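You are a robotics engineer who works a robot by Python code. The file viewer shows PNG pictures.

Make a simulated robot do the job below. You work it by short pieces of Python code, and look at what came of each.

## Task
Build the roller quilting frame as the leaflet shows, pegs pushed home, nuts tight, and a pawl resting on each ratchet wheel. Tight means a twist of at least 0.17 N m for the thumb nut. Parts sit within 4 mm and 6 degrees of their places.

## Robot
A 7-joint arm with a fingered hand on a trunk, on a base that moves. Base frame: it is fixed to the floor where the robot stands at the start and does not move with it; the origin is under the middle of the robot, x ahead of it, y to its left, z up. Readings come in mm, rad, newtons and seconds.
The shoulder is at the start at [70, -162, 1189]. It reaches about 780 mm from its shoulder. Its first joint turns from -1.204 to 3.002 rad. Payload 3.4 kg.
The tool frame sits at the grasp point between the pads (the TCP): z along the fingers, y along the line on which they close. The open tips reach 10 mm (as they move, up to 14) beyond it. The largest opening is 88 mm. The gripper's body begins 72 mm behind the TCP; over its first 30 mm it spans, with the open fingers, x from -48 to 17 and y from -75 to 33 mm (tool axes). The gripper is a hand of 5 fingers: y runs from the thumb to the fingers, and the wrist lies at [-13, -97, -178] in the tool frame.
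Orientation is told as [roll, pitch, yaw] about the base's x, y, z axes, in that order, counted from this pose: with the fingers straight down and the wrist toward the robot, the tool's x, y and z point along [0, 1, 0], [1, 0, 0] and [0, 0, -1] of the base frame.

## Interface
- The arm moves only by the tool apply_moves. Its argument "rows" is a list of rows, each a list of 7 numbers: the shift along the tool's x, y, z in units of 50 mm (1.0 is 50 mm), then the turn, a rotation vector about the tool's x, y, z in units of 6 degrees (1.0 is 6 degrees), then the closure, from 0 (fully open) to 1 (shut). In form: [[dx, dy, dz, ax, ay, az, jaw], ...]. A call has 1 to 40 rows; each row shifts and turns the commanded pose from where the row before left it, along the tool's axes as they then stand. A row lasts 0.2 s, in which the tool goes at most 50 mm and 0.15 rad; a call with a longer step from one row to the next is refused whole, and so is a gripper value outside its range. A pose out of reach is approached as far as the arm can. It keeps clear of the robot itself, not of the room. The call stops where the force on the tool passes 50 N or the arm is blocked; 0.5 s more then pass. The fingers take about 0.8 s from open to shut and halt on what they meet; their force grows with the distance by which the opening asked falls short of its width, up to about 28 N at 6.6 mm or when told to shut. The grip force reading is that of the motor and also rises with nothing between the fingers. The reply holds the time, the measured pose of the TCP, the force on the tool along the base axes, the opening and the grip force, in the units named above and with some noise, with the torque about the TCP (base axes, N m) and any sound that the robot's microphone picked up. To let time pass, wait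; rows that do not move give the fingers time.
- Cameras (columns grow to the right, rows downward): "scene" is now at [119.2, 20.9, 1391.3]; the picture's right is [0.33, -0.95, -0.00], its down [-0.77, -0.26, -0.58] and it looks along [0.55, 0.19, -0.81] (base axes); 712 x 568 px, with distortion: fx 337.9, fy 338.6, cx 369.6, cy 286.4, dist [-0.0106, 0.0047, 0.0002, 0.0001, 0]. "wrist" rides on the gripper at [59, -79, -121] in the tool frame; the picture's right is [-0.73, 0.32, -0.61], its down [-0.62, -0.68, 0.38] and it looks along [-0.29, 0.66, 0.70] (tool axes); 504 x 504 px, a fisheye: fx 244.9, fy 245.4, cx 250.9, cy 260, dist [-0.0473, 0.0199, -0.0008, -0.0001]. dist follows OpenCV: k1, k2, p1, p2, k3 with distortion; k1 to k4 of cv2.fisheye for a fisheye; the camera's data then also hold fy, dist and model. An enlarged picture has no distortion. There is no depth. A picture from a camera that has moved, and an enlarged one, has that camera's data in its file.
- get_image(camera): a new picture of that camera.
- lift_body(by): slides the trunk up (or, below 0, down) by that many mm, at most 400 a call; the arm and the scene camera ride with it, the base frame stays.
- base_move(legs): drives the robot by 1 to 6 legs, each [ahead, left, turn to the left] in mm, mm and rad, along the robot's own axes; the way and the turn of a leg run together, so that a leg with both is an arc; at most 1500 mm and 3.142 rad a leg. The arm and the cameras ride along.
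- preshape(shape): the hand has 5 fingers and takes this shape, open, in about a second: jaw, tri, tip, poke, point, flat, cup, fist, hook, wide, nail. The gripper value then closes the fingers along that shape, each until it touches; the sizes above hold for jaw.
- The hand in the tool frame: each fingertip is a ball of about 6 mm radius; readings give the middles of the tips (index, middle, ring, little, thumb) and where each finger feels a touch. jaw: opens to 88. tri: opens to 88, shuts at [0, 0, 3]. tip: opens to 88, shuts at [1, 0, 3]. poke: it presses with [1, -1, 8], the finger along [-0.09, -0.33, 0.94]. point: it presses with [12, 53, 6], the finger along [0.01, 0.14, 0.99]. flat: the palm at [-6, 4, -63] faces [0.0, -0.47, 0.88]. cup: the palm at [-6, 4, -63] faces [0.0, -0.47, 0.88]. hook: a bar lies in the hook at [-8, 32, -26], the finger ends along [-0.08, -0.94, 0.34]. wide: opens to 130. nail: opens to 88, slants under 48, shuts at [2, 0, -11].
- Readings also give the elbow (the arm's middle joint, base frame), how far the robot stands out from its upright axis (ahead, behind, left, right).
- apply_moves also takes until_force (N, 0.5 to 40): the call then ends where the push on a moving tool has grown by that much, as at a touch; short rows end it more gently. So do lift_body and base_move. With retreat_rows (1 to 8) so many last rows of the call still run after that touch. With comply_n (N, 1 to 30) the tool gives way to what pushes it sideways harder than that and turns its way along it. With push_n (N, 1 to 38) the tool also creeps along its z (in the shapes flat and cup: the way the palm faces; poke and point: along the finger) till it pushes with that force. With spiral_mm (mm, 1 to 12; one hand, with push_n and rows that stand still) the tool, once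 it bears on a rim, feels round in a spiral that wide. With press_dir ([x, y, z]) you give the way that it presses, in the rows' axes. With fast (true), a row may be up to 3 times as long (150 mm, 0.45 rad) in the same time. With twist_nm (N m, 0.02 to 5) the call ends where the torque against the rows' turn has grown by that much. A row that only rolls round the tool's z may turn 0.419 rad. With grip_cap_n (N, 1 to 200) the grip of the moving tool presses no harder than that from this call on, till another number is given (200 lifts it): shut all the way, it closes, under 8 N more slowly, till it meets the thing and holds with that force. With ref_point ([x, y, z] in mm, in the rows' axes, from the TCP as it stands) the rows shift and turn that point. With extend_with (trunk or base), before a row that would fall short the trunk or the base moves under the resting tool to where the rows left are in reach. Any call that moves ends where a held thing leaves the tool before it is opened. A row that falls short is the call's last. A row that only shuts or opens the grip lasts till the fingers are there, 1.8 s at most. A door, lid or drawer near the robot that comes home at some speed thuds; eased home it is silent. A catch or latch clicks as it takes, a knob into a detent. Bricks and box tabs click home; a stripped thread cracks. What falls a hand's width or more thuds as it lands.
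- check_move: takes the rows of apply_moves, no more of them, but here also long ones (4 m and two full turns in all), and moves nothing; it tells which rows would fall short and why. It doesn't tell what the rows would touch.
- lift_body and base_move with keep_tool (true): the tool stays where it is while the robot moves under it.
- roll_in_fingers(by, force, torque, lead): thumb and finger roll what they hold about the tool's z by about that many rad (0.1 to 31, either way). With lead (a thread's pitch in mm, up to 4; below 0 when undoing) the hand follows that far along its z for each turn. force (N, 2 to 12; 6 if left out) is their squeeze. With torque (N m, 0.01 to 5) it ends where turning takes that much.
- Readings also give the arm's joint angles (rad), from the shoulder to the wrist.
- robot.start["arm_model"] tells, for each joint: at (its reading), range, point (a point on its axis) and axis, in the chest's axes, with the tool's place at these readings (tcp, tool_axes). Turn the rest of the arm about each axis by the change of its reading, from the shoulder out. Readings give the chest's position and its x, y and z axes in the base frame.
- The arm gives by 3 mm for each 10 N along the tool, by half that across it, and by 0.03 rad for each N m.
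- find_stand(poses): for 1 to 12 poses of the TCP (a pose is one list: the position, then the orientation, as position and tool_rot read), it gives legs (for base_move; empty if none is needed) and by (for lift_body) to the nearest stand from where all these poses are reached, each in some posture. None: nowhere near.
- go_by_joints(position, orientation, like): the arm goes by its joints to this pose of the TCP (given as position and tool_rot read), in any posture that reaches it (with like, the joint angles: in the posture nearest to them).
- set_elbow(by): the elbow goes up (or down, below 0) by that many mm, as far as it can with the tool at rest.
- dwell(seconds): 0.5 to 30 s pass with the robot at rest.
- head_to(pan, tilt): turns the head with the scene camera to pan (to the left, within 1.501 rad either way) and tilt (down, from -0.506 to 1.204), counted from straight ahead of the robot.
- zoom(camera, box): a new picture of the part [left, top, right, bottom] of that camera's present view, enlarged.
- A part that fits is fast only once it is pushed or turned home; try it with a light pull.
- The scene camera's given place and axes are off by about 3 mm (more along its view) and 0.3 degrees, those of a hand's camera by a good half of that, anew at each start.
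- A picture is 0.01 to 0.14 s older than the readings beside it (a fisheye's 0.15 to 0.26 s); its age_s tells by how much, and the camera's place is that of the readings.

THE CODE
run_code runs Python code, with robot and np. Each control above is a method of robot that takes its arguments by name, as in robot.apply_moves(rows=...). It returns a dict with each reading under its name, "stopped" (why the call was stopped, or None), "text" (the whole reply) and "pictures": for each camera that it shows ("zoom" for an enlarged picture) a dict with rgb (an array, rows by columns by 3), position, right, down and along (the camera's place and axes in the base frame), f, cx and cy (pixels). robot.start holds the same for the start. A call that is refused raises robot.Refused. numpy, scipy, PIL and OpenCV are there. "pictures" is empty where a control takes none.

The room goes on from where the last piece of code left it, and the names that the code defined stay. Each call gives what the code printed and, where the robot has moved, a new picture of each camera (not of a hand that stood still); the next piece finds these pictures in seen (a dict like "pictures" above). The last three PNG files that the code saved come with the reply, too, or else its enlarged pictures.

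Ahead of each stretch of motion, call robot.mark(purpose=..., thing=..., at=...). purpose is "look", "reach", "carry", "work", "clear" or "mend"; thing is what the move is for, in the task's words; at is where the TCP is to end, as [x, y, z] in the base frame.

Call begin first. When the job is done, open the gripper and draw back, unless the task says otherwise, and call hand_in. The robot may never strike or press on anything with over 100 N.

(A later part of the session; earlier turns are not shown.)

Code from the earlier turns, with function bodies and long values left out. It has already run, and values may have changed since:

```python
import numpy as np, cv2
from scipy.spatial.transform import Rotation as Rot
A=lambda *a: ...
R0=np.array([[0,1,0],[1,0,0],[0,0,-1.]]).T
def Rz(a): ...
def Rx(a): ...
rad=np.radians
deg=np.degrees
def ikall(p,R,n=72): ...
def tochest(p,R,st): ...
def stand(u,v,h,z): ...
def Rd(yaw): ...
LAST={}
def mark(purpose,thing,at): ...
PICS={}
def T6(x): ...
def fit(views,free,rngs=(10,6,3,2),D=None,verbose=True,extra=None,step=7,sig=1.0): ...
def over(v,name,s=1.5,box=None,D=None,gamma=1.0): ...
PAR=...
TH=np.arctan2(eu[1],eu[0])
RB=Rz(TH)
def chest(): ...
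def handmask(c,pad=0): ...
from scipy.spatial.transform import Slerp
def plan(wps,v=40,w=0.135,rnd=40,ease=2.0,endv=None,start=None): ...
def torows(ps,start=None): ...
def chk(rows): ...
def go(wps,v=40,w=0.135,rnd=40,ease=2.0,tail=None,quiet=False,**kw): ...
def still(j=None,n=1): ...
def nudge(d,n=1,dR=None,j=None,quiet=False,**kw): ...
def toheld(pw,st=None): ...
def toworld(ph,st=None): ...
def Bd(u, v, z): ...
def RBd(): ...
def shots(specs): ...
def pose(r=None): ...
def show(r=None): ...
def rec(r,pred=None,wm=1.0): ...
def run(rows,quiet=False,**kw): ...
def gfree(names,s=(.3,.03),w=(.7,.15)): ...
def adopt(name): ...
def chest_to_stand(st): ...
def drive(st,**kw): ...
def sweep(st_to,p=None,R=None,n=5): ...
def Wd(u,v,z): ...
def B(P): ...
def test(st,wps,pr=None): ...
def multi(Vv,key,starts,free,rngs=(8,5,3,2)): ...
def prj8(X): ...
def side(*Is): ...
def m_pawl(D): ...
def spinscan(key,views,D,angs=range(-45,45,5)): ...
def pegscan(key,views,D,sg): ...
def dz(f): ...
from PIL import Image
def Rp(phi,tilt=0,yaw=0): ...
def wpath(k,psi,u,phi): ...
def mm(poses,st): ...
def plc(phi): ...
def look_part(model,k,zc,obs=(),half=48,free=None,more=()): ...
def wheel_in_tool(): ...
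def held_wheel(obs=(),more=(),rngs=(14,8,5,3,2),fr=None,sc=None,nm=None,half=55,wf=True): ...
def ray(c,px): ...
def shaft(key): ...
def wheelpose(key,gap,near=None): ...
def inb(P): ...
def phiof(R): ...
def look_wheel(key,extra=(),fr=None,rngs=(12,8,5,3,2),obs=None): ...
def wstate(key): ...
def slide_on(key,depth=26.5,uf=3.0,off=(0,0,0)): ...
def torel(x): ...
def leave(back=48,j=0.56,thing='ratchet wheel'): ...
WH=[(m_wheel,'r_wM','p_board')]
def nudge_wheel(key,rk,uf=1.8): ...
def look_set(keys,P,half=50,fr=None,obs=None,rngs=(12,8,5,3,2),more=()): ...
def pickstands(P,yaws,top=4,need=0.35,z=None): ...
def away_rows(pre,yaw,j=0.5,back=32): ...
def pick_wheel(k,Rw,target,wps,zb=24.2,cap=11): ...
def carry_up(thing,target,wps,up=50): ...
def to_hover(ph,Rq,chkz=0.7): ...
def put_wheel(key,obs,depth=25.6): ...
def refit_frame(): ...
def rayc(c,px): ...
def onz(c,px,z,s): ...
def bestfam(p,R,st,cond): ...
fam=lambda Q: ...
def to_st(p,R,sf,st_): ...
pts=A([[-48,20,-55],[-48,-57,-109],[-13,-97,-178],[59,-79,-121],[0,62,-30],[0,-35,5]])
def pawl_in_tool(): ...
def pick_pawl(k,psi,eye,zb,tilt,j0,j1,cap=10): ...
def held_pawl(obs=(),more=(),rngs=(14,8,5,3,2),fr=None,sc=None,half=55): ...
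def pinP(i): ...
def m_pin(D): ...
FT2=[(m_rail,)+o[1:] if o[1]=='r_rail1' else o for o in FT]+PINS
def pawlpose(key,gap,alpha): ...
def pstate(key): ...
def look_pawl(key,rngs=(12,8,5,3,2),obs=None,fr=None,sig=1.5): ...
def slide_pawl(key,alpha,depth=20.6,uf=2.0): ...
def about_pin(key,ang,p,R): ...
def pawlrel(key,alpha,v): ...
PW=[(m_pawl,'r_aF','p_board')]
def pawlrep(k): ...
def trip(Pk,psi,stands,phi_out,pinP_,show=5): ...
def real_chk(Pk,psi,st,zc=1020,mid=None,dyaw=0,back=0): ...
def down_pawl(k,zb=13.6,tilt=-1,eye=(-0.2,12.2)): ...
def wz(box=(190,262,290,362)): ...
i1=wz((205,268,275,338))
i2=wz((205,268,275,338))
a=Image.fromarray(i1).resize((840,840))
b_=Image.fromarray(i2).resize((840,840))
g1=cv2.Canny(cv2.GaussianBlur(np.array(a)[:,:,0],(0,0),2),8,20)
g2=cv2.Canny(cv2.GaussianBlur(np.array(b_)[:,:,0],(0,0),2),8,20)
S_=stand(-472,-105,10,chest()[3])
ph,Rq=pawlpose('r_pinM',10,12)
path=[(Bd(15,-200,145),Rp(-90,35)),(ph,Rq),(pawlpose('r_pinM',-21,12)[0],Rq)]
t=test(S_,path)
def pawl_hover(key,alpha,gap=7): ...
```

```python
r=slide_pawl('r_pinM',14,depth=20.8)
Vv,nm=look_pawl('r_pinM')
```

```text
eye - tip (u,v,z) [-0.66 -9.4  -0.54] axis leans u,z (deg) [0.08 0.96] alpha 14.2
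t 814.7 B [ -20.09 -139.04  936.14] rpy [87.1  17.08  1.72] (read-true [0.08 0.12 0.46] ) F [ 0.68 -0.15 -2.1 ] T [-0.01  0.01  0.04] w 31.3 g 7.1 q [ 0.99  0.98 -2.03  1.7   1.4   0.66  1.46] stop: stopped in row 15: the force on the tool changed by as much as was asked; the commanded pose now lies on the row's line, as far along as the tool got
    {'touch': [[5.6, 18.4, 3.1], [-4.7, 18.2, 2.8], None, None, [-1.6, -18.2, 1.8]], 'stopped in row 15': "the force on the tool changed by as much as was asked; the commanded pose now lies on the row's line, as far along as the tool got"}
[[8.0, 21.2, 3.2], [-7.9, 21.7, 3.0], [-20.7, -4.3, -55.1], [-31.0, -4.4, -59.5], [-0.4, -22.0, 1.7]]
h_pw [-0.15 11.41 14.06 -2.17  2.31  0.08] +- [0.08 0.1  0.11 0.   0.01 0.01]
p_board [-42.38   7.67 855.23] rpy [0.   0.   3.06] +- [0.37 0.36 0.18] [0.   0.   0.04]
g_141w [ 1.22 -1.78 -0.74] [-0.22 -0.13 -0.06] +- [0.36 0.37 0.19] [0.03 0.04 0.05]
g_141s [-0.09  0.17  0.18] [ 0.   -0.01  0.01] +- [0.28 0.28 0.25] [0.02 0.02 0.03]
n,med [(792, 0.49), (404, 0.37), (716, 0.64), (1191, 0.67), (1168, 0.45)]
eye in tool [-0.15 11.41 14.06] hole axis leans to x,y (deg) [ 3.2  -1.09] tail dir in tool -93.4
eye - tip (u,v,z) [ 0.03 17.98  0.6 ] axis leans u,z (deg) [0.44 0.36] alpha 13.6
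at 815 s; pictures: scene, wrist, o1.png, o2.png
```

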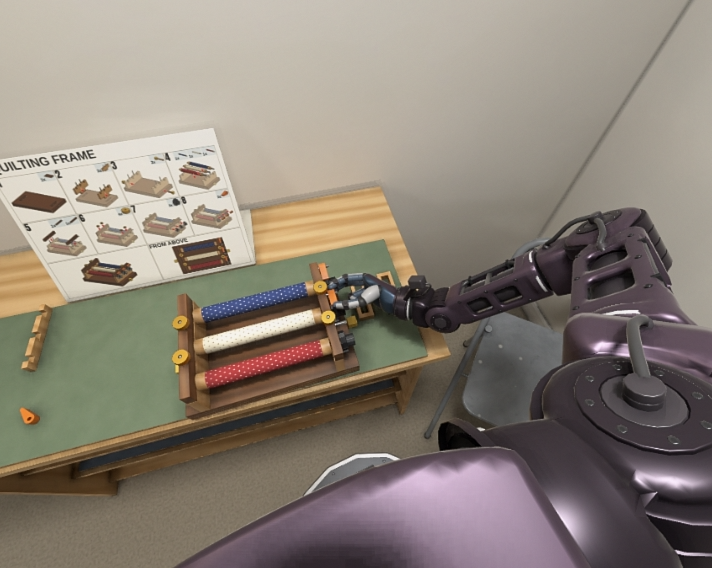

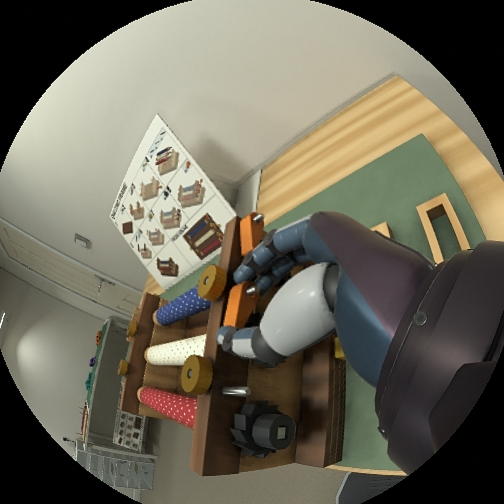

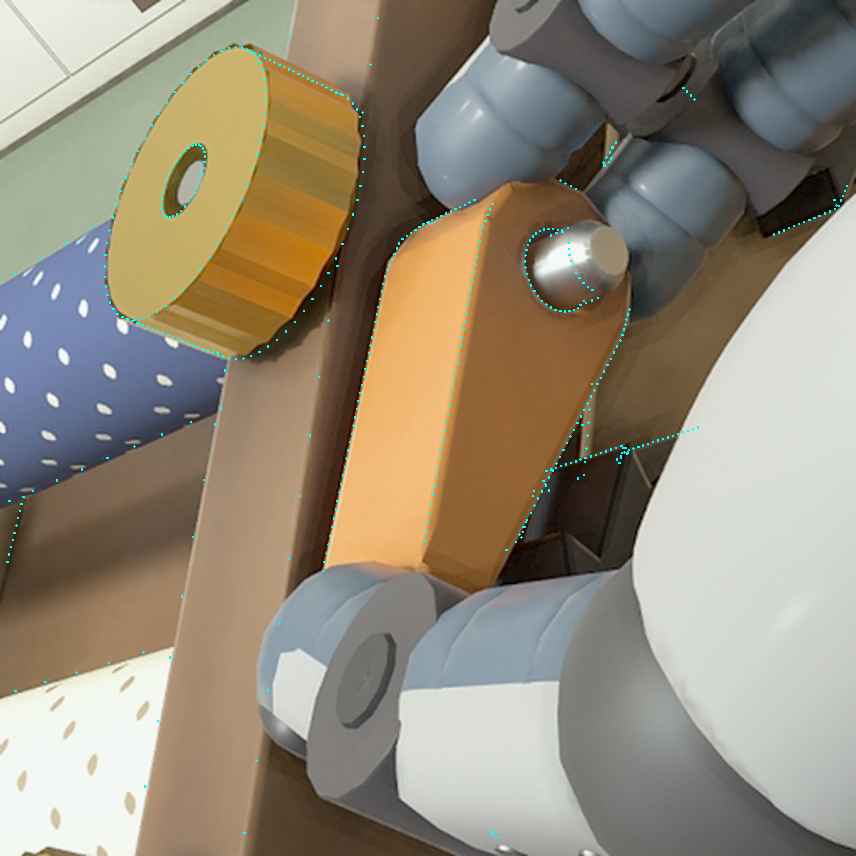

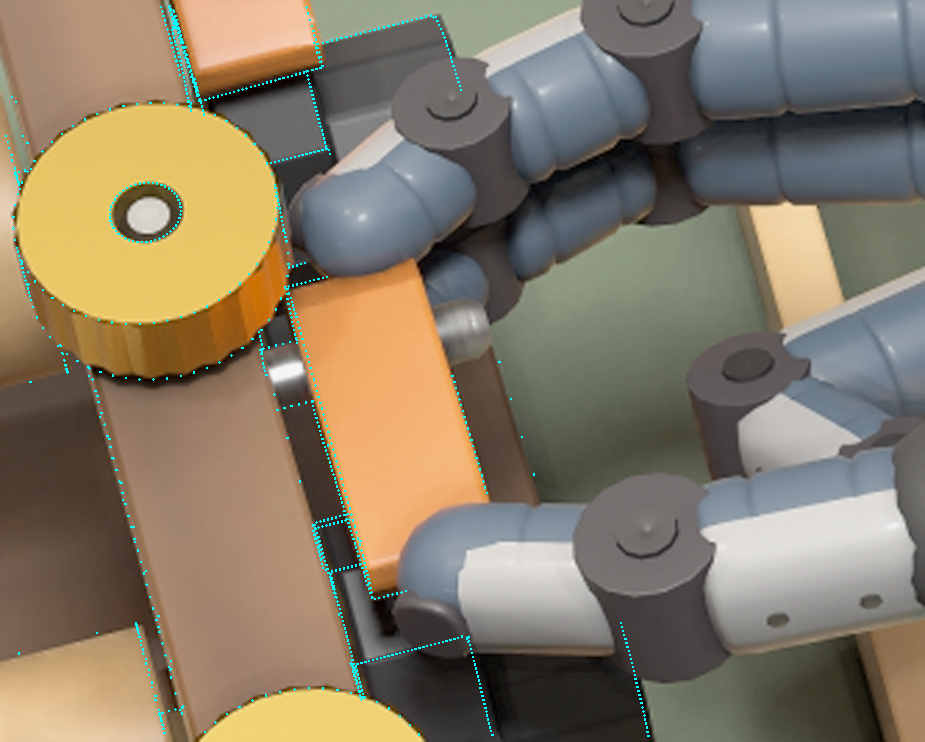

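```python
r=nudge((0,2.7,-0.8),3,until_force=4)
Vv,nm=look_pawl('r_pinM',rngs=(8,5,3,2))
d,al=pstate('r_pinM')
if d[1]>19.6:
    mark('clear','pawl',pose()[0]-RBd()@A(0,30,0))
    run(still(1,2)+still(0.53,1)+still(0.53,1),grip_cap_n=2.5); print(LAST['fingertips'])
    PAR['r_aM']=pawlrel('r_pinM',-3,PAR['r_pinM'][1]+d[1]); PW.append((m_pawl,'r_aM','p_board'))
    Vv,nm=look_set(['r_aM'],Bd(14,-142,72),obs=FT2+WH+PW); pawlrep('r_aM')
```

```text
t 816.0 B [ -19.32 -138.09  934.76] rpy [86.87 17.    1.59] (read-true [-0.22  2.35  2.14] ) F [0.2  0.47 0.6 ] T [ 0.02  0.02 -0.01] w 29.9 g 5.0 q [ 0.98  0.98 -2.03  1.7   1.4   0.65  1.46] stop: None
    {'touch': [[3.8, 17.6, 3.4], [-5.4, 18.4, 3.9], None, None, [-0.6, -18.5, 3.1]]}
h_pw [-1.07 12.4  15.32 -2.17  2.3   0.07] +- [0.09 0.12 0.11 0.   0.01 0.01]
p_board [-42.27   7.55 855.15] rpy [0.   0.   3.06] +- [0.37 0.36 0.18] [0.   0.   0.04]
g_142w [ 0.7  -1.44  0.16] [ 0.02 -0.07 -0.06] +- [0.36 0.38 0.19] [0.03 0.04 0.05]
g_142s [-0.07  0.14  0.17] [ 0.   -0.01  0.01] +- [0.28 0.28 0.25] [0.02 0.02 0.03]
n,med [(777, 0.51), (364, 0.47), (670, 0.58), (1167, 0.63), (1150, 0.46)]
eye in tool [-1.07 12.4  15.32] hole axis leans to x,y (deg) [ 2.65 -1.02] tail dir in tool -93.4
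eye - tip (u,v,z) [ 1.04 20.65 -1.  ] axis leans u,z (deg) [ 0.42 -0.16] alpha 13.6
eye - tip (u,v,z) [ 1.04 20.65 -1.  ] axis leans u,z (deg) [ 0.42 -0.16] alpha 13.6
t 817.9 B [ -19.85 -136.02  936.12] rpy [87.18 16.98  1.63] (read-true [0.13 0.31 0.78] ) F [ 0.09  0.13 -0.26] T [-0.   -0.01  0.  ] w 41.0 g 0.0 q [ 0.98  0.98 -2.03  1.7   1.4   0.65  1.46] stop: None
[[7.1, 26.5, 4.1], [-8.7, 26.9, 4.2], [-21.2, -5.0, -51.3], [-31.2, -6.4, -55.6], [0.5, -28.1, 1.9]]
p_board [-42.22   7.79 855.07] rpy [0.   0.   3.01] +- [0.36 0.36 0.18] [0.   0.   0.04]
g_143w [ 1.42 -2.33 -1.46] [-0.24 -0.11 -0.04] +- [0.36 0.37 0.19] [0.03 0.04 0.05]
g_143s [-0.13  0.19  0.32] [0.03 0.01 0.01] +- [0.28 0.28 0.24] [0.02 0.02 0.03]
r_aM [  26.42 -133.33   74.89    0.08    2.23   -2.19] +- [0.1  0.08 0.11 0.01 0.01 0.01]
n,med [(766, 0.48), (352, 0.44), (665, 0.72), (1253, 0.57), (1166, 0.44)]
r_aM eye [  26.42 -133.33   74.89] alpha -2.7 hole axis lean [-1.51 -0.88]
at 819 s; pictures: scene, wrist, o1.png, o2.png
```

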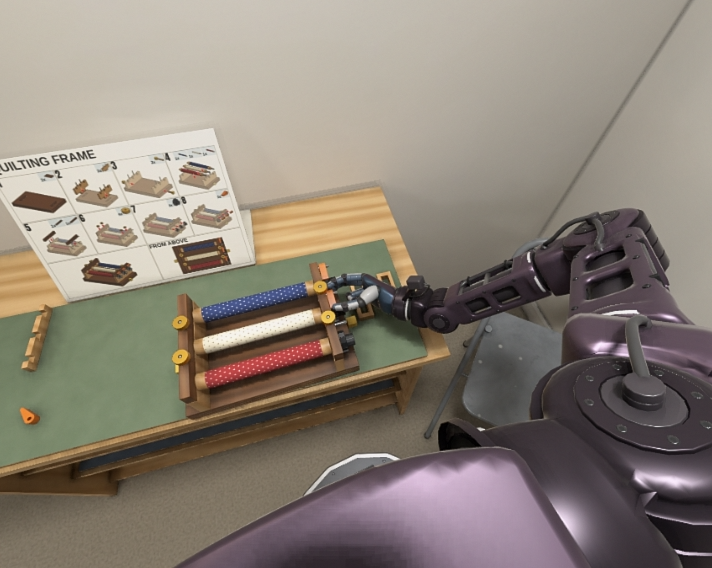

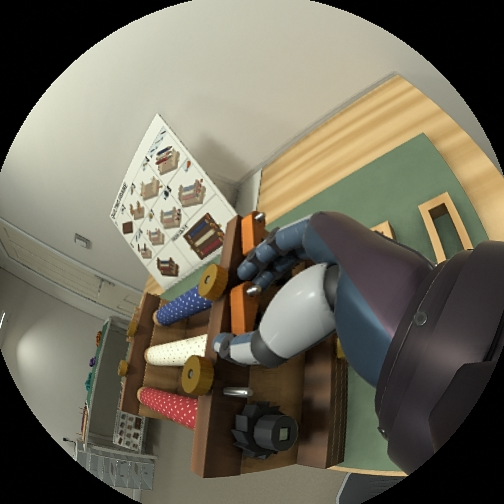

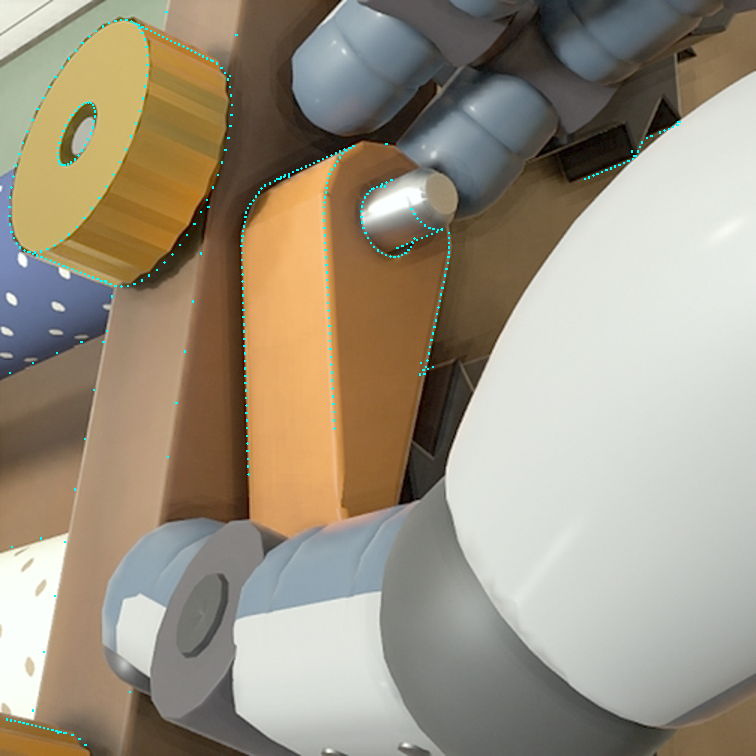

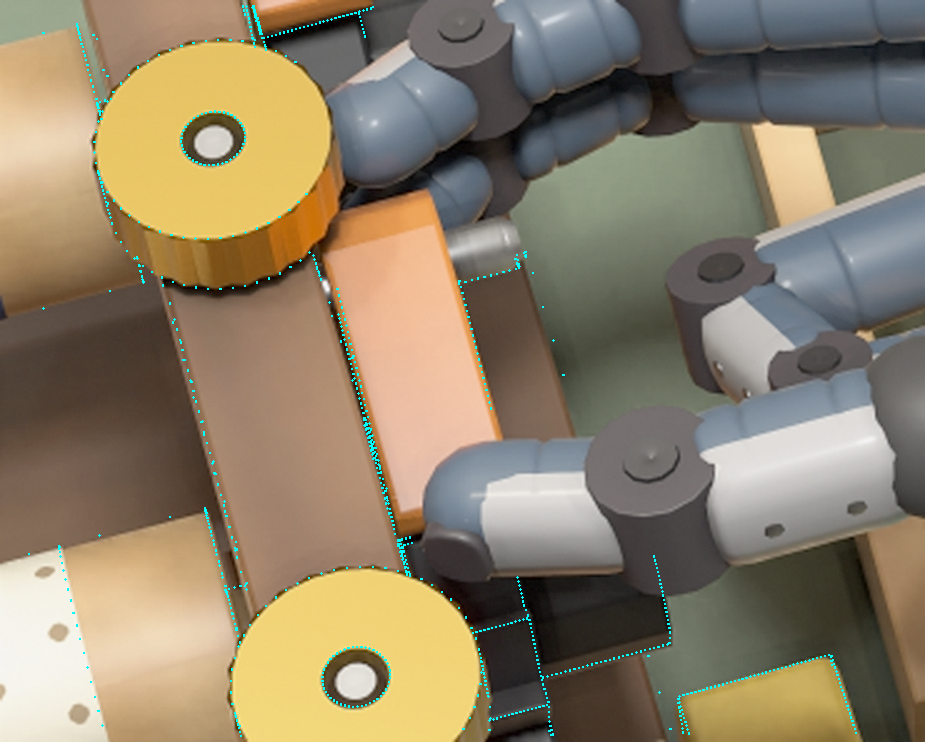

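```python
def fam2(p,R,st):
    Q,El,m=ikall(*tochest(p,R,st),n=96)
    if len(Q)==0: return -1,None,None
    ok=(Q[:,2]<0)&(El[:,1]<-170)&(Q[:,1]<1.75)&(Q[:,5]>0)&(El[:,2]>-160)
    if not ok.any(): return -1,None,None
    i=np.argmax(np.where(ok,m,-9)); 
    e=Rz(st[2])@El[i]+A(st[0],st[1],st[3])
    return round(float(m[i]),2),np.round(Q[i],1).tolist(),B(e).round(0).tolist()
q,Q=T6(PAR['p_a3']); Pk3=q+Q@A(12.2,0,13.6)
z=chest()[3]
out=[]
for u in (-455,-490):
  for v in range(100,520,40):
    for h in range(40,111,10):
        r_=fam2(Pk3,Rd(220),stand(u,v,h,z))
        if r_[0]>0.15: out.append((r_[0],(u,v,h),r_[1],r_[2]))
out.sort(key=lambda t:-(min(t[0],0.6)-0.0005*t[1][1]-0.002*t[1][2]))
for o in out[:14]: print(o)
```

```text
(0.58, (-455, 220, 110), [-0.3, 1.6, -1.1, 1.5, -0.5, 0.8, 0.2], [-41.0, 455.0, 1268.0])
(0.68, (-455, 260, 110), [-0.0, 1.6, -1.5, 1.6, -0.4, 0.7, 0.1], [-39.0, 489.0, 1276.0])
(0.67, (-455, 300, 100), [-0.2, 1.6, -1.2, 1.7, -0.8, 0.7, 0.4], [-7.0, 460.0, 1272.0])
(0.59, (-490, 300, 100), [-0.3, 1.6, -1.1, 1.5, -0.7, 0.8, 0.2], [-42.0, 460.0, 1270.0])
(0.69, (-455, 380, 90), [-0.1, 1.6, -1.2, 1.8, -1.0, 0.7, 0.5], [14.0, 459.0, 1271.0])
(0.62, (-490, 380, 90), [-0.2, 1.6, -1.1, 1.7, -0.9, 0.8, 0.3], [-21.0, 460.0, 1272.0])
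(0.78, (-455, 300, 110), [0.0, 1.6, -1.6, 1.6, -0.3, 0.6, -0.1], [-37.0, 525.0, 1278.0])
(0.58, (-490, 260, 110), [-0.0, 1.6, -1.5, 1.4, -0.3, 0.8, -0.0], [-74.0, 487.0, 1269.0])
(0.66, (-490, 300, 110), [0.1, 1.6, -1.8, 1.5, -0.2, 0.7, -0.2], [-72.0, 522.0, 1272.0])
(0.78, (-455, 340, 100), [-0.0, 1.6, -1.4, 1.7, -0.7, 0.6, 0.2], [-5.0, 494.0, 1279.0])
(0.68, (-490, 340, 100), [-0.0, 1.6, -1.4, 1.6, -0.6, 0.7, 0.1], [-40.0, 494.0, 1276.0])
(0.69, (-455, 420, 90), [-0.0, 1.6, -1.4, 1.8, -1.0, 0.6, 0.4], [14.0, 494.0, 1278.0])
(0.73, (-490, 420, 90), [-0.1, 1.6, -1.4, 1.7, -0.8, 0.7, 0.2], [-21.0, 494.0, 1278.0])
(0.65, (-455, 460, 80), [-0.1, 1.6, -1.2, 1.9, -1.2, 0.7, 0.5], [21.0, 455.0, 1270.0])
at 819 s; pictures: none, as the robot has not moved
```

```python
S0=chest(); st=(-462,335,96); S1=stand(*st,S0[3]); S2=stand(-470,-98,18,S0[3])
def relpose(S,x,y,z,yaw):
    Q=Rz(S[2]); return A(S[0],S[1],0)+Q@A(x,y,0)+A(0,0,z), Rz(S[2]+rad(yaw))@R0
p,R=pose(); b=inb(p)
pre=relpose(S0,260,-325,1020,95); print(B(pre[0]))
pk=to_st(Pk3,Rd(220),S1,S0); hv=to_st(Pk3+A(0,0,42),Rd(220),S1,S0)
ph,Rq=pawlpose('r_pinN',8,14); pe=pawlpose('r_pinN',-21,14)[0]
Rm=Slerp([0,1],Rot.from_matrix([R,pre[1]]))([0.25]).as_matrix()[0]
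wout=[(Bd(b[0],b[1]-26,b[2]+1),R,0.53),(Bd(b[0]-25,-215,135),Rm,0.5),(pre[0],pre[1],0.4)]
rest=[(hv[0],hv[1],0.4),(pk[0],pk[1],0.4),(hv[0],hv[1],0.4),(pre[0],pre[1],0.4)]
pm=to_st(Bd(-60,-225,140),Slerp([0,1],Rot.from_matrix([to_st(*pre,S0,S2)[1],Rq]))([0.7]).as_matrix()[0],S2,S0)
back=[(*pm,0.4),(*to_st(ph,Rq,S2,S0),0.4),(*to_st(pe,Rq,S2,S0),0.4)]
print(chk(torows(wout+rest))[:200]); 
try: print(chk(torows(wout+rest+back))[:300])
except Exception as e: print(e)
print(B(to_st(*pre,S0,S1)[0]),B(to_st(*pre,S0,S2)[0]))
ps=plan(wout,42,0.145,[12,50],3); rows=torows(ps)
print([inb(q_).round(0).tolist() for q_,_,_ in ps]); print([round(min(inb(q_+R_@x)[2] for x in pts)) for q_,R_,_ in ps]); print(len(rows),chk(rows)[:50])
```

```text
[-155.81 -386.97 1020.  ]
every row is in reach
fingertips at the last pose, as now bent (base frame): [[505.0, -309.0, 1017.0], [518.0, -301.0, 1017.0], [545.0, -324.0, 1071.0], [554.0, -320.0, 1075.0], [536.0, -354.0, 1018.0
every row is in reach
fingertips at the last pose, as now bent (base frame): [[572.0, -136.0, 935.0], [569.0, -137.0, 921.0], [541.0, -196.0, 921.0], [538.0, -201.0, 912.0], [519.0, -144.0, 945.0]]
[-165.96  627.55 1020.  ] [-122.29 -326.75 1020.  ]
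[[16.0, -155.0, 80.0], [14.0, -173.0, 83.0], [10.0, -182.0, 92.0], [4.0, -192.0, 105.0], [-2.0, -203.0, 117.0], [-11.0, -215.0, 127.0], [-19.0, -227.0, 134.0], [-27.0, -239.0, 138.0], [-36.0, -252.0, 141.0], [-46.0, -266.0, 144.0], [-56.0, -279.0, 146.0], [-66.0, -293.0, 148.0], [-76.0, -307.0, 151.0], [-85.0, -321.0, 153.0], [-95.0, -334.0, 156.0], [-105.0, -348.0, 158.0], [-115.0, -362.0, 160.0], [-123.0, -373.0, 162.0], [-129.0, -381.0, 164.0], [-133.0, -386.0, 165.0], [-134.0, -388.0, 165.0]]
[31, 35, 47, 65, 83, 99, 112, 124, 132, 133, 134, 136, 138, 141, 144, 147, 151, 155, 157, 159, 160]
21 every row is in reach
fingertips at the last pose,
at 819 s; pictures: scene, wrist
```

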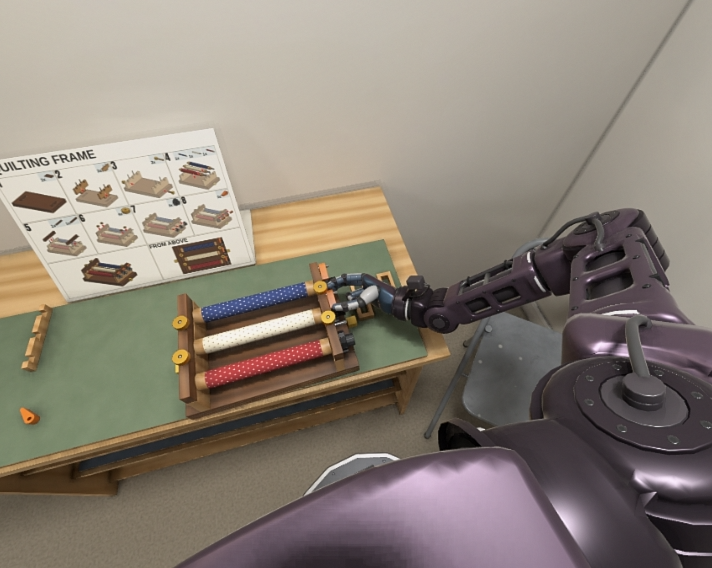

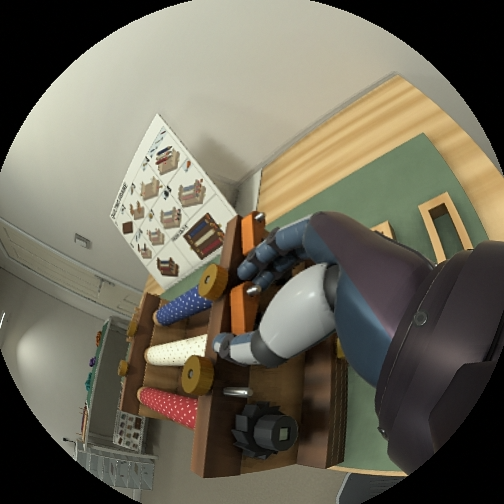

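```python
mark('reach','pawl',Pk3)
run(rows,grip_cap_n=8); print(B(A(LAST['elbow'])),LAST['stands out'])
def legs_to(st,n):
    c=chest(); cur=A(c[0],c[1],c[2]); dth=(st[2]-c[2]+np.pi)%(2*np.pi)-np.pi
    legs=[]; trace=[]
    for i in range(1,n+1):
        nx=A(c[0]+(st[0]-c[0])*i/n,c[1]+(st[1]-c[1])*i/n,c[2]+dth*i/n)
        t=nx[2]-cur[2]; d=(Rz(cur[2]).T@A(nx[0]-cur[0],nx[1]-cur[1],0))[:2]
        M=np.array([[np.sin(t),-(1-np.cos(t))],[1-np.cos(t),np.sin(t)]])/t
        l=np.linalg.solve(M,d); legs.append([float(l[0]),float(l[1]),float(t)])
        t2=t/2; M2=np.array([[np.sin(t2),-(1-np.cos(t2))],[1-np.cos(t2),np.sin(t2)]])/t2
        mid=A(cur[0],cur[1],0)+Rz(cur[2])@A(*(M2@(l/2)),0); trace.append(B(mid)[:2].round(0).tolist())
        cur=nx
    return legs,trace
dz(chest_to_stand)
S1=stand(-466,335,96,chest()[3])
print(legs_to(S1,1),chest_to_stand(S1)); print(legs_to(S1,3))
print(test(S1,[(Pk3+A(0,0,42),Rd(220)),(Pk3,Rd(220))])[:100])
```

```text
t 824.2 B [-155.24 -385.23 1020.73] rpy [  0.01  -0.21 105.06] (read-true [0.34 1.28 0.57] ) F [ 0.46  0.72 -0.8 ] T [ 0.02  0.03 -0.01] w 52.0 g 0.0 q [ 1.71  1.77 -2.02  2.05 -1.07  1.23  1.58] stop: None
[-353.41 -564.5  1273.6 ] [323.0, 261.0, 261.0, 533.0]
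== chest_to_stand (st)
chest (0) =>c; LAST 'robot x, y, heading' [] <unp> =>x, y; =>h; Rz c 2 [] <unary negative> (1) A st 0 [] c 0 [] - st 1 [] c 1 [] - 0 (3) @ =>d, st; 2 [] c 2 [] - =>t, d; None 2 <binary slice> =>d; abs t (1) 0.0001 bool(>) <if false> np .array np .sin t (1) 1 np .cos t (1) - <unary negative> l2 1 np .cos t (1) - np .sin t (1) l2 l2 (1) t / =>V_; np .linalg .solve V_ d (2) =>d; float d 0 [] (1) float d 1 [] (1) float t (1) l3 RET
([[396.03978578489273, 293.0670802767249, 1.5002300537182904]], [[-380.0, 110.0]]) [396.0397857848927, 293.06708027672494, 1.50023005371829]
([[63.37307091391721, 136.8601001878927, 0.5000766845727636], [121.23620921524333, 89.71407200444168, 0.5000766845727633], [149.40758022685878, 20.596313050037864, 0.5000766845727636]], [[-460.0, -38.0], [-458.0, 111.0], [-457.0, 260.0]])
every row is in reach
fingertips at the last pose, as now bent (base frame): [[351.0, -463.0, 836.0]
at 824 s; pictures: scene, wrist
```

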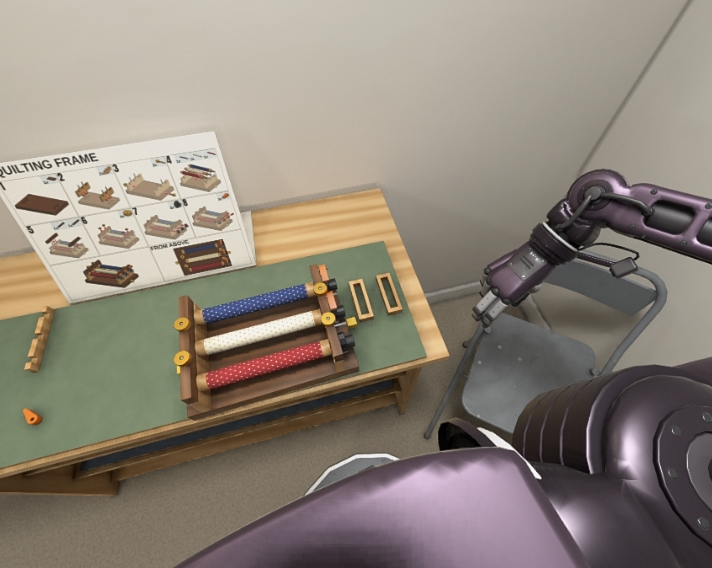

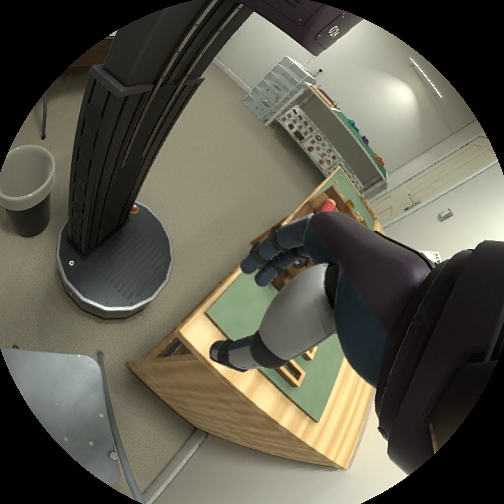

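```python
def drive_n(st,n):
    legs,tr=legs_to(st,n); print(tr)
    r=rec(robot.base_move(legs=legs)); show(); c=chest(); print('stand',B(A(c[0],c[1],c[3])),round(deg(c[2]-TH),1)); return r
r=drive_n(stand(-470,335,96,chest()[3]),2)
if not r['stopped']:
    Ra=Rd(220); hov=Pk3+A(0,0,42)
    rows=torows(plan([(hov+RB@A(-10,20,55),Ra,0.4),(hov,Ra,0.4)],40,0.12,40))+still(0.4,2)
    t=chk(rows+[[0,0,0.85,0,0,0,0.4]]); print(t[:60])
    if t.startswith('every row'):
        run(rows); print(LAST['fingertips'],B(A(LAST['elbow'])))
        k='p_a3'; q,Q=T6(PAR[k]); pn=q+Q@A(10,0,6)
        nm=shots([('wrist',None,0),('wrist',pn,50)])
        for n in nm: handmask(PICS[n],0)
        Vv=[(PICS[n],[(m_pawl,k)]) for n in nm]
        f={k:[4,4,0.2,0,0,rad(3)],**gfree(nm,w=(1,0.12))}
        multi(Vv,k,[(a,b_,0,0,0,0) for a in(-4,0,4) for b_ in(-4,0,4)],f,rngs=(14,8,5,3,2))
        fit(Vv,f,rngs=(5,3,2),step=4); adopt(nm[0])
        print(B(pose()[0]),toheld(PAR[k])[:3]); over(Vv[1],'o1',s=1.5)
```

```text
[[-449.0, -1.0], [-449.0, 223.0]]
t 828.9 B [-175.1   636.09 1021.08] rpy [   0.05   -0.44 -168.53] (read-true [ 0.38  0.05 -0.18] ) F [-0.57  0.22 -0.4 ] T [-0.01 -0.01  0.03] w 52.0 g 0.0 q [ 1.71  1.77 -2.02  2.05 -1.07  1.23  1.58] stop: None
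stand [-465.89  339.24 1288.8 ] 96.4
every row is in reach
fingertips at the last pose, as now be
t 831.2 B [-71.13 452.06 881.56] rpy [   0.06    0.09 -140.1 ] (read-true [ 0.38 -0.03 -0.16] ) F [-0.05 -0.08 -0.37] T [-0.01 -0.06  0.  ] w 52.0 g 0.1 q [ 1.18  1.81 -2.29  1.81 -1.12  0.95  0.55] stop: None
[[6.9, 32.5, 4.4], [-7.2, 31.7, 3.9], [-21.1, -5.7, -46.6], [-31.1, -7.0, -51.9], [0.2, -33.6, 1.2]] [  -7.98  406.34 1295.8 ]
(-4, -4, 0, 0, 0, 0) 79; (-4, 0, 0, 0, 0, 0) 133; (-4, 4, 0, 0, 0, 0) 42; (0, -4, 0, 0, 0, 0) 36; (0, 0, 0, 0, 0, 0) 136; (0, 4, 0, 0, 0, 0) 135; (4, -4, 0, 0, 0, 0) 49; (4, 0, 0, 0, 0, 0) 59; (4, 4, 0, 0, 0, 0) 58; 
p_a3 [-81.53 445.83 826.35] rpy [ 0.    0.   40.17] +- [1.   0.98 0.2 ] [0.   0.   0.23]
g_144w [ 0.   -0.01 -0.4 ] [ 0. -0.  0.] +- [0.97 0.97 0.46] [0.12 0.11 0.12]
n,med [(37, 0.76), (211, 0.15)]
[-71.13 452.05 881.16] [-1.95 12.06 54.79]
at 831 s; pictures: scene, wrist, o1.png
```

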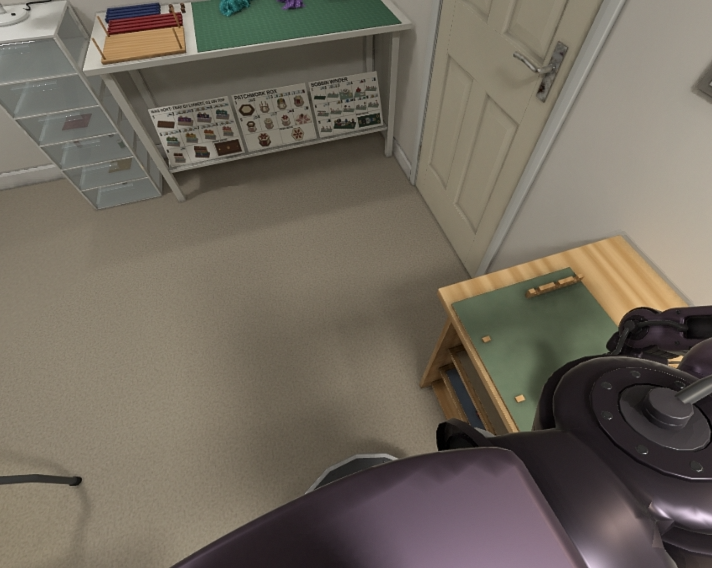

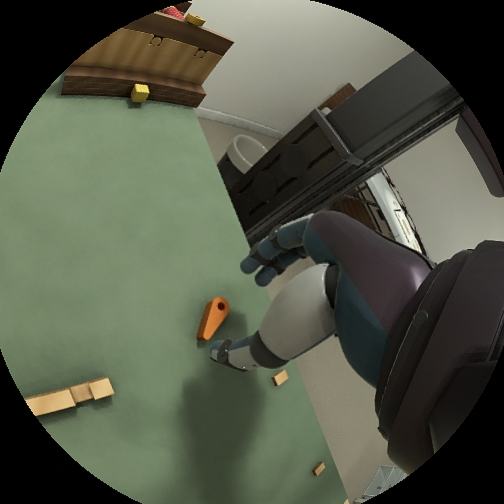

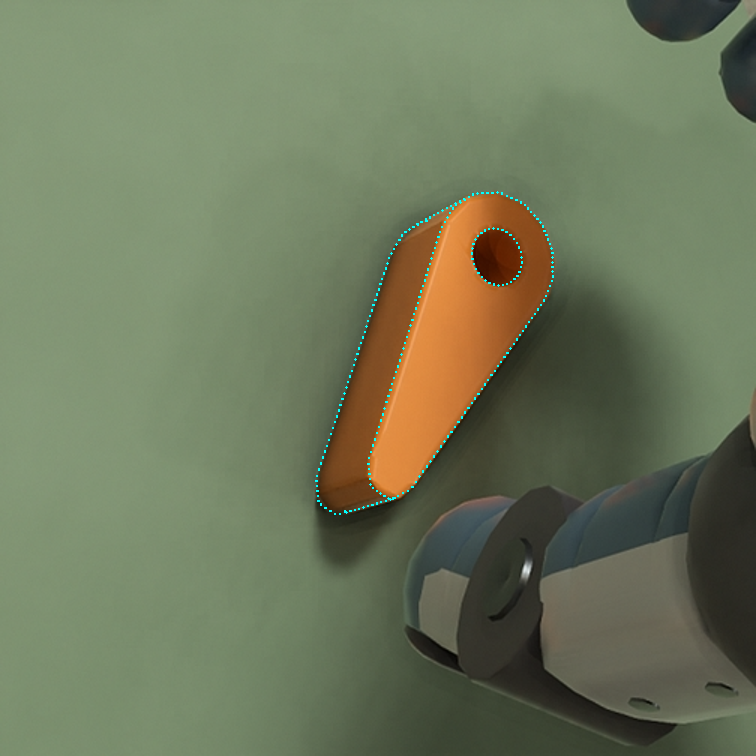

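```python
k='p_a3'; q,Q=T6(PAR[k]); psi=deg(PAR[k][5]-TH)+180
R0_=Rd(psi); R=R0_@Rx(rad(-1)); c0=q-R0_@A(0.7,12.2,13.5)
run(torows(plan([(c0+A(0,0,15),R,0.4),(c0,R,0.4)],12,0.05,8))+still(0.4,2),grip_cap_n=7); print(LAST['fingertips'])
pn=q+Q@A(10,0,6)
nm=shots([('wrist',None,0),('wrist',pn,60)])
for n in nm: handmask(PICS[n],-2)
Vv=[(PICS[n],[(m_pawl,k)]) for n in nm]
fit(Vv,{k:[0.7,0.7,0.1,0,0,rad(1)],**gfree(nm,w=(1,0.12))},rngs=(14,8,5,3,2),step=4); adopt(nm[0])
PAR['h_pw']=toheld(PAR[k]); pawl_in_tool(); over(Vv[1],'o2',s=1.4,gamma=0.7)
def held_pawl_w(half=60,sig=1.0):
    q,Q=T6(toworld(PAR['h_pw'])); pn=q+Q@A(10,0,6)
    nm=shots([('wrist',None,0),('wrist',pn,half)])
    for k in nm: handmask(PICS[k],-2)
    Vv=[(PICS[n],[(m_pawl,'h_pw','held')]) for n in nm]
    fit(Vv,{'h_pw':[sig,sig,sig,rad(3),rad(3),rad(3)]},rngs=(14,8,5,3,2),step=4); pawl_in_tool(); over(Vv[1],'o1',s=1.5,gamma=0.7)
h=PAR['h_pw']
if abs(h[0]-0.7)<1.0 and abs(h[1]-12.2)<2 and 12.9<h[2]<14.2:
    run(still(1,2),grip_cap_n=7); print(LAST['fingertips']); held_pawl_w()
```

```text
t 832.9 B [-72.67 453.91 839.95] rpy [   0.03   -0.99 -139.81] (read-true [ 0.12 -1.69  0.15] ) F [-0.05  0.25  0.26] T [-0.01  0.03  0.  ] w 52.0 g 0.1 q [ 1.16  1.61 -2.46  1.67 -0.91  0.79  0.39] stop: None
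[[6.9, 32.5, 4.4], [-7.2, 31.7, 3.9], [-21.1, -5.7, -46.6], [-31.1, -7.0, -51.9], [0.2, -33.6, 1.2]]
p_a3 [-81.35 445.73 826.36] rpy [ 0.    0.   40.21] +- [0.58 0.57 0.1 ] [0.   0.   0.24]
g_145w [-0.39  0.12 -0.69] [-0.   -0.04 -0.  ] +- [0.6  0.58 0.36] [0.12 0.12 0.12]
n,med [(50, 0.58), (210, 0.35)]
eye in tool [ 1.01 11.55 13.1 ] hole axis leans to x,y (deg) [-0.06 -0.97] tail dir in tool -90.0
t 834.5 B [-72.97 453.99 839.37] rpy [   0.06   -0.97 -139.8 ] (read-true [ 0.68 -1.52  0.83] ) F [ 0.27 -0.1  -0.02] T [ 0.01 -0.02 -0.03] w 31.9 g 4.5 q [ 1.16  1.62 -2.45  1.67 -0.91  0.79  0.39] stop: None
    {'touch': [[5.3, 17.6, 3.2], [-4.2, 15.4, 3.3], None, None, [2.3, -19.7, 2.7]]}
[[7.2, 22.2, 3.7], [-8.8, 18.8, 3.5], [-21.2, -5.6, -50.1], [-30.0, -7.1, -55.0], [0.0, -24.1, 2.1]]
h_pw [ 0.2  11.23 13.96 -2.23  2.2   0.02] +- [0.21 0.43 0.52 0.01 0.02 0.02]
n,med [(34, 0.8), (147, 0.16)]
eye in tool [ 0.2  11.23 13.96] hole axis leans to x,y (deg) [-0.08 -0.87] tail dir in tool -89.3
at 834 s; pictures: scene, wrist, o2.png, o1.png
```

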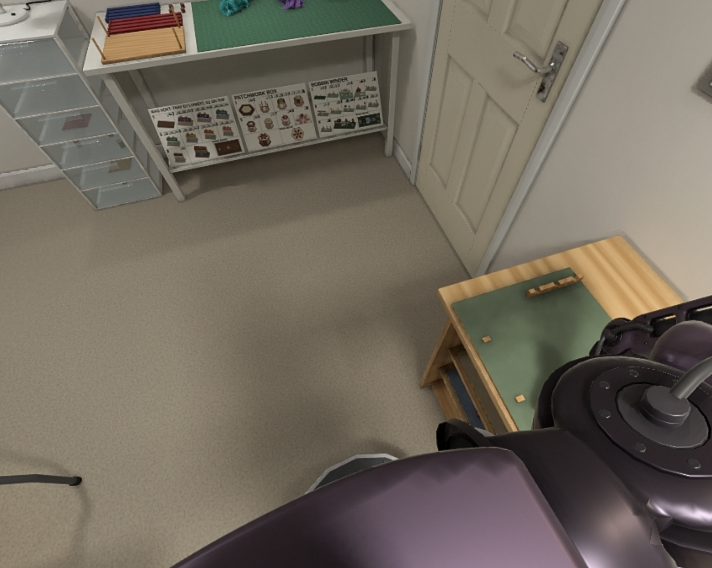

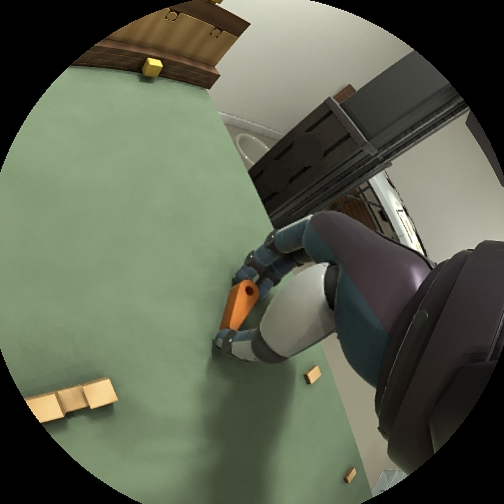

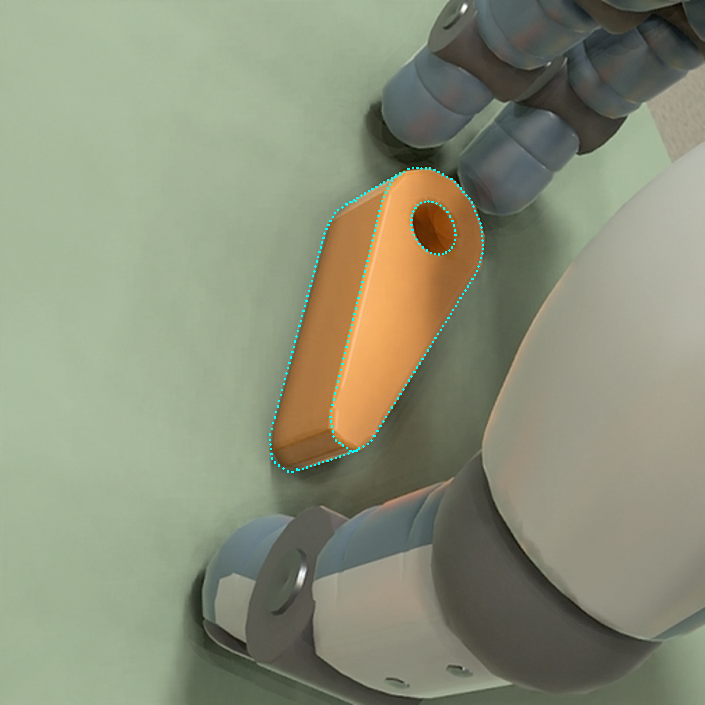

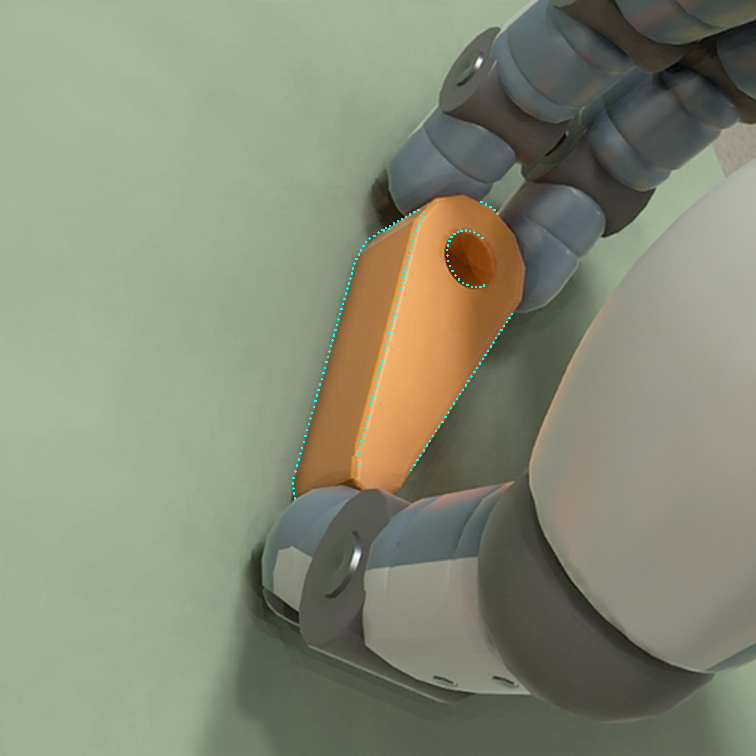

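```python
p,R=pose()
mark('carry','pawl',pawlpose('r_pinN',-20.6,14)[0])
i1=wz((205,268,275,338))
go([(p+A(0,0,40),R,1)],v=14,tail=still(1,1)); print(LAST['fingertips'])
i2=wz((205,268,275,338))
side(Image.fromarray(i1).resize((760,760)),Image.fromarray(i2).resize((760,760))).save('o3.png')
held_pawl_w()
```

```text
t 836.3 B [-72.9  453.76 879.54] rpy [   0.05   -0.97 -139.78] (read-true [ 0.47 -0.96  0.26] ) F [ 1.28 -0.69  0.3 ] T [-0.01  0.   -0.01] w 32.1 g 5.1 q [ 1.16  1.77 -2.29  1.79 -1.08  0.94  0.52] stop: None
    {'touch': [[5.0, 18.0, 2.7], [-3.9, 15.9, 2.5], None, None, [1.7, -20.1, 3.0]]}
[[7.6, 21.2, 3.0], [-8.8, 18.8, 3.5], [-21.2, -4.4, -52.7], [-30.3, -5.0, -58.2], [0.0, -24.1, 2.1]]
h_pw [ 0.09 11.72 14.5  -2.25  2.19  0.01] +- [0.22 0.44 0.52 0.01 0.02 0.02]
n,med [(34, 0.75), (147, 0.28)]
eye in tool [ 0.09 11.72 14.5 ] hole axis leans to x,y (deg) [ 0.26 -0.38] tail dir in tool -88.4
at 836 s; pictures: scene, wrist, o3.png, o1.png
```

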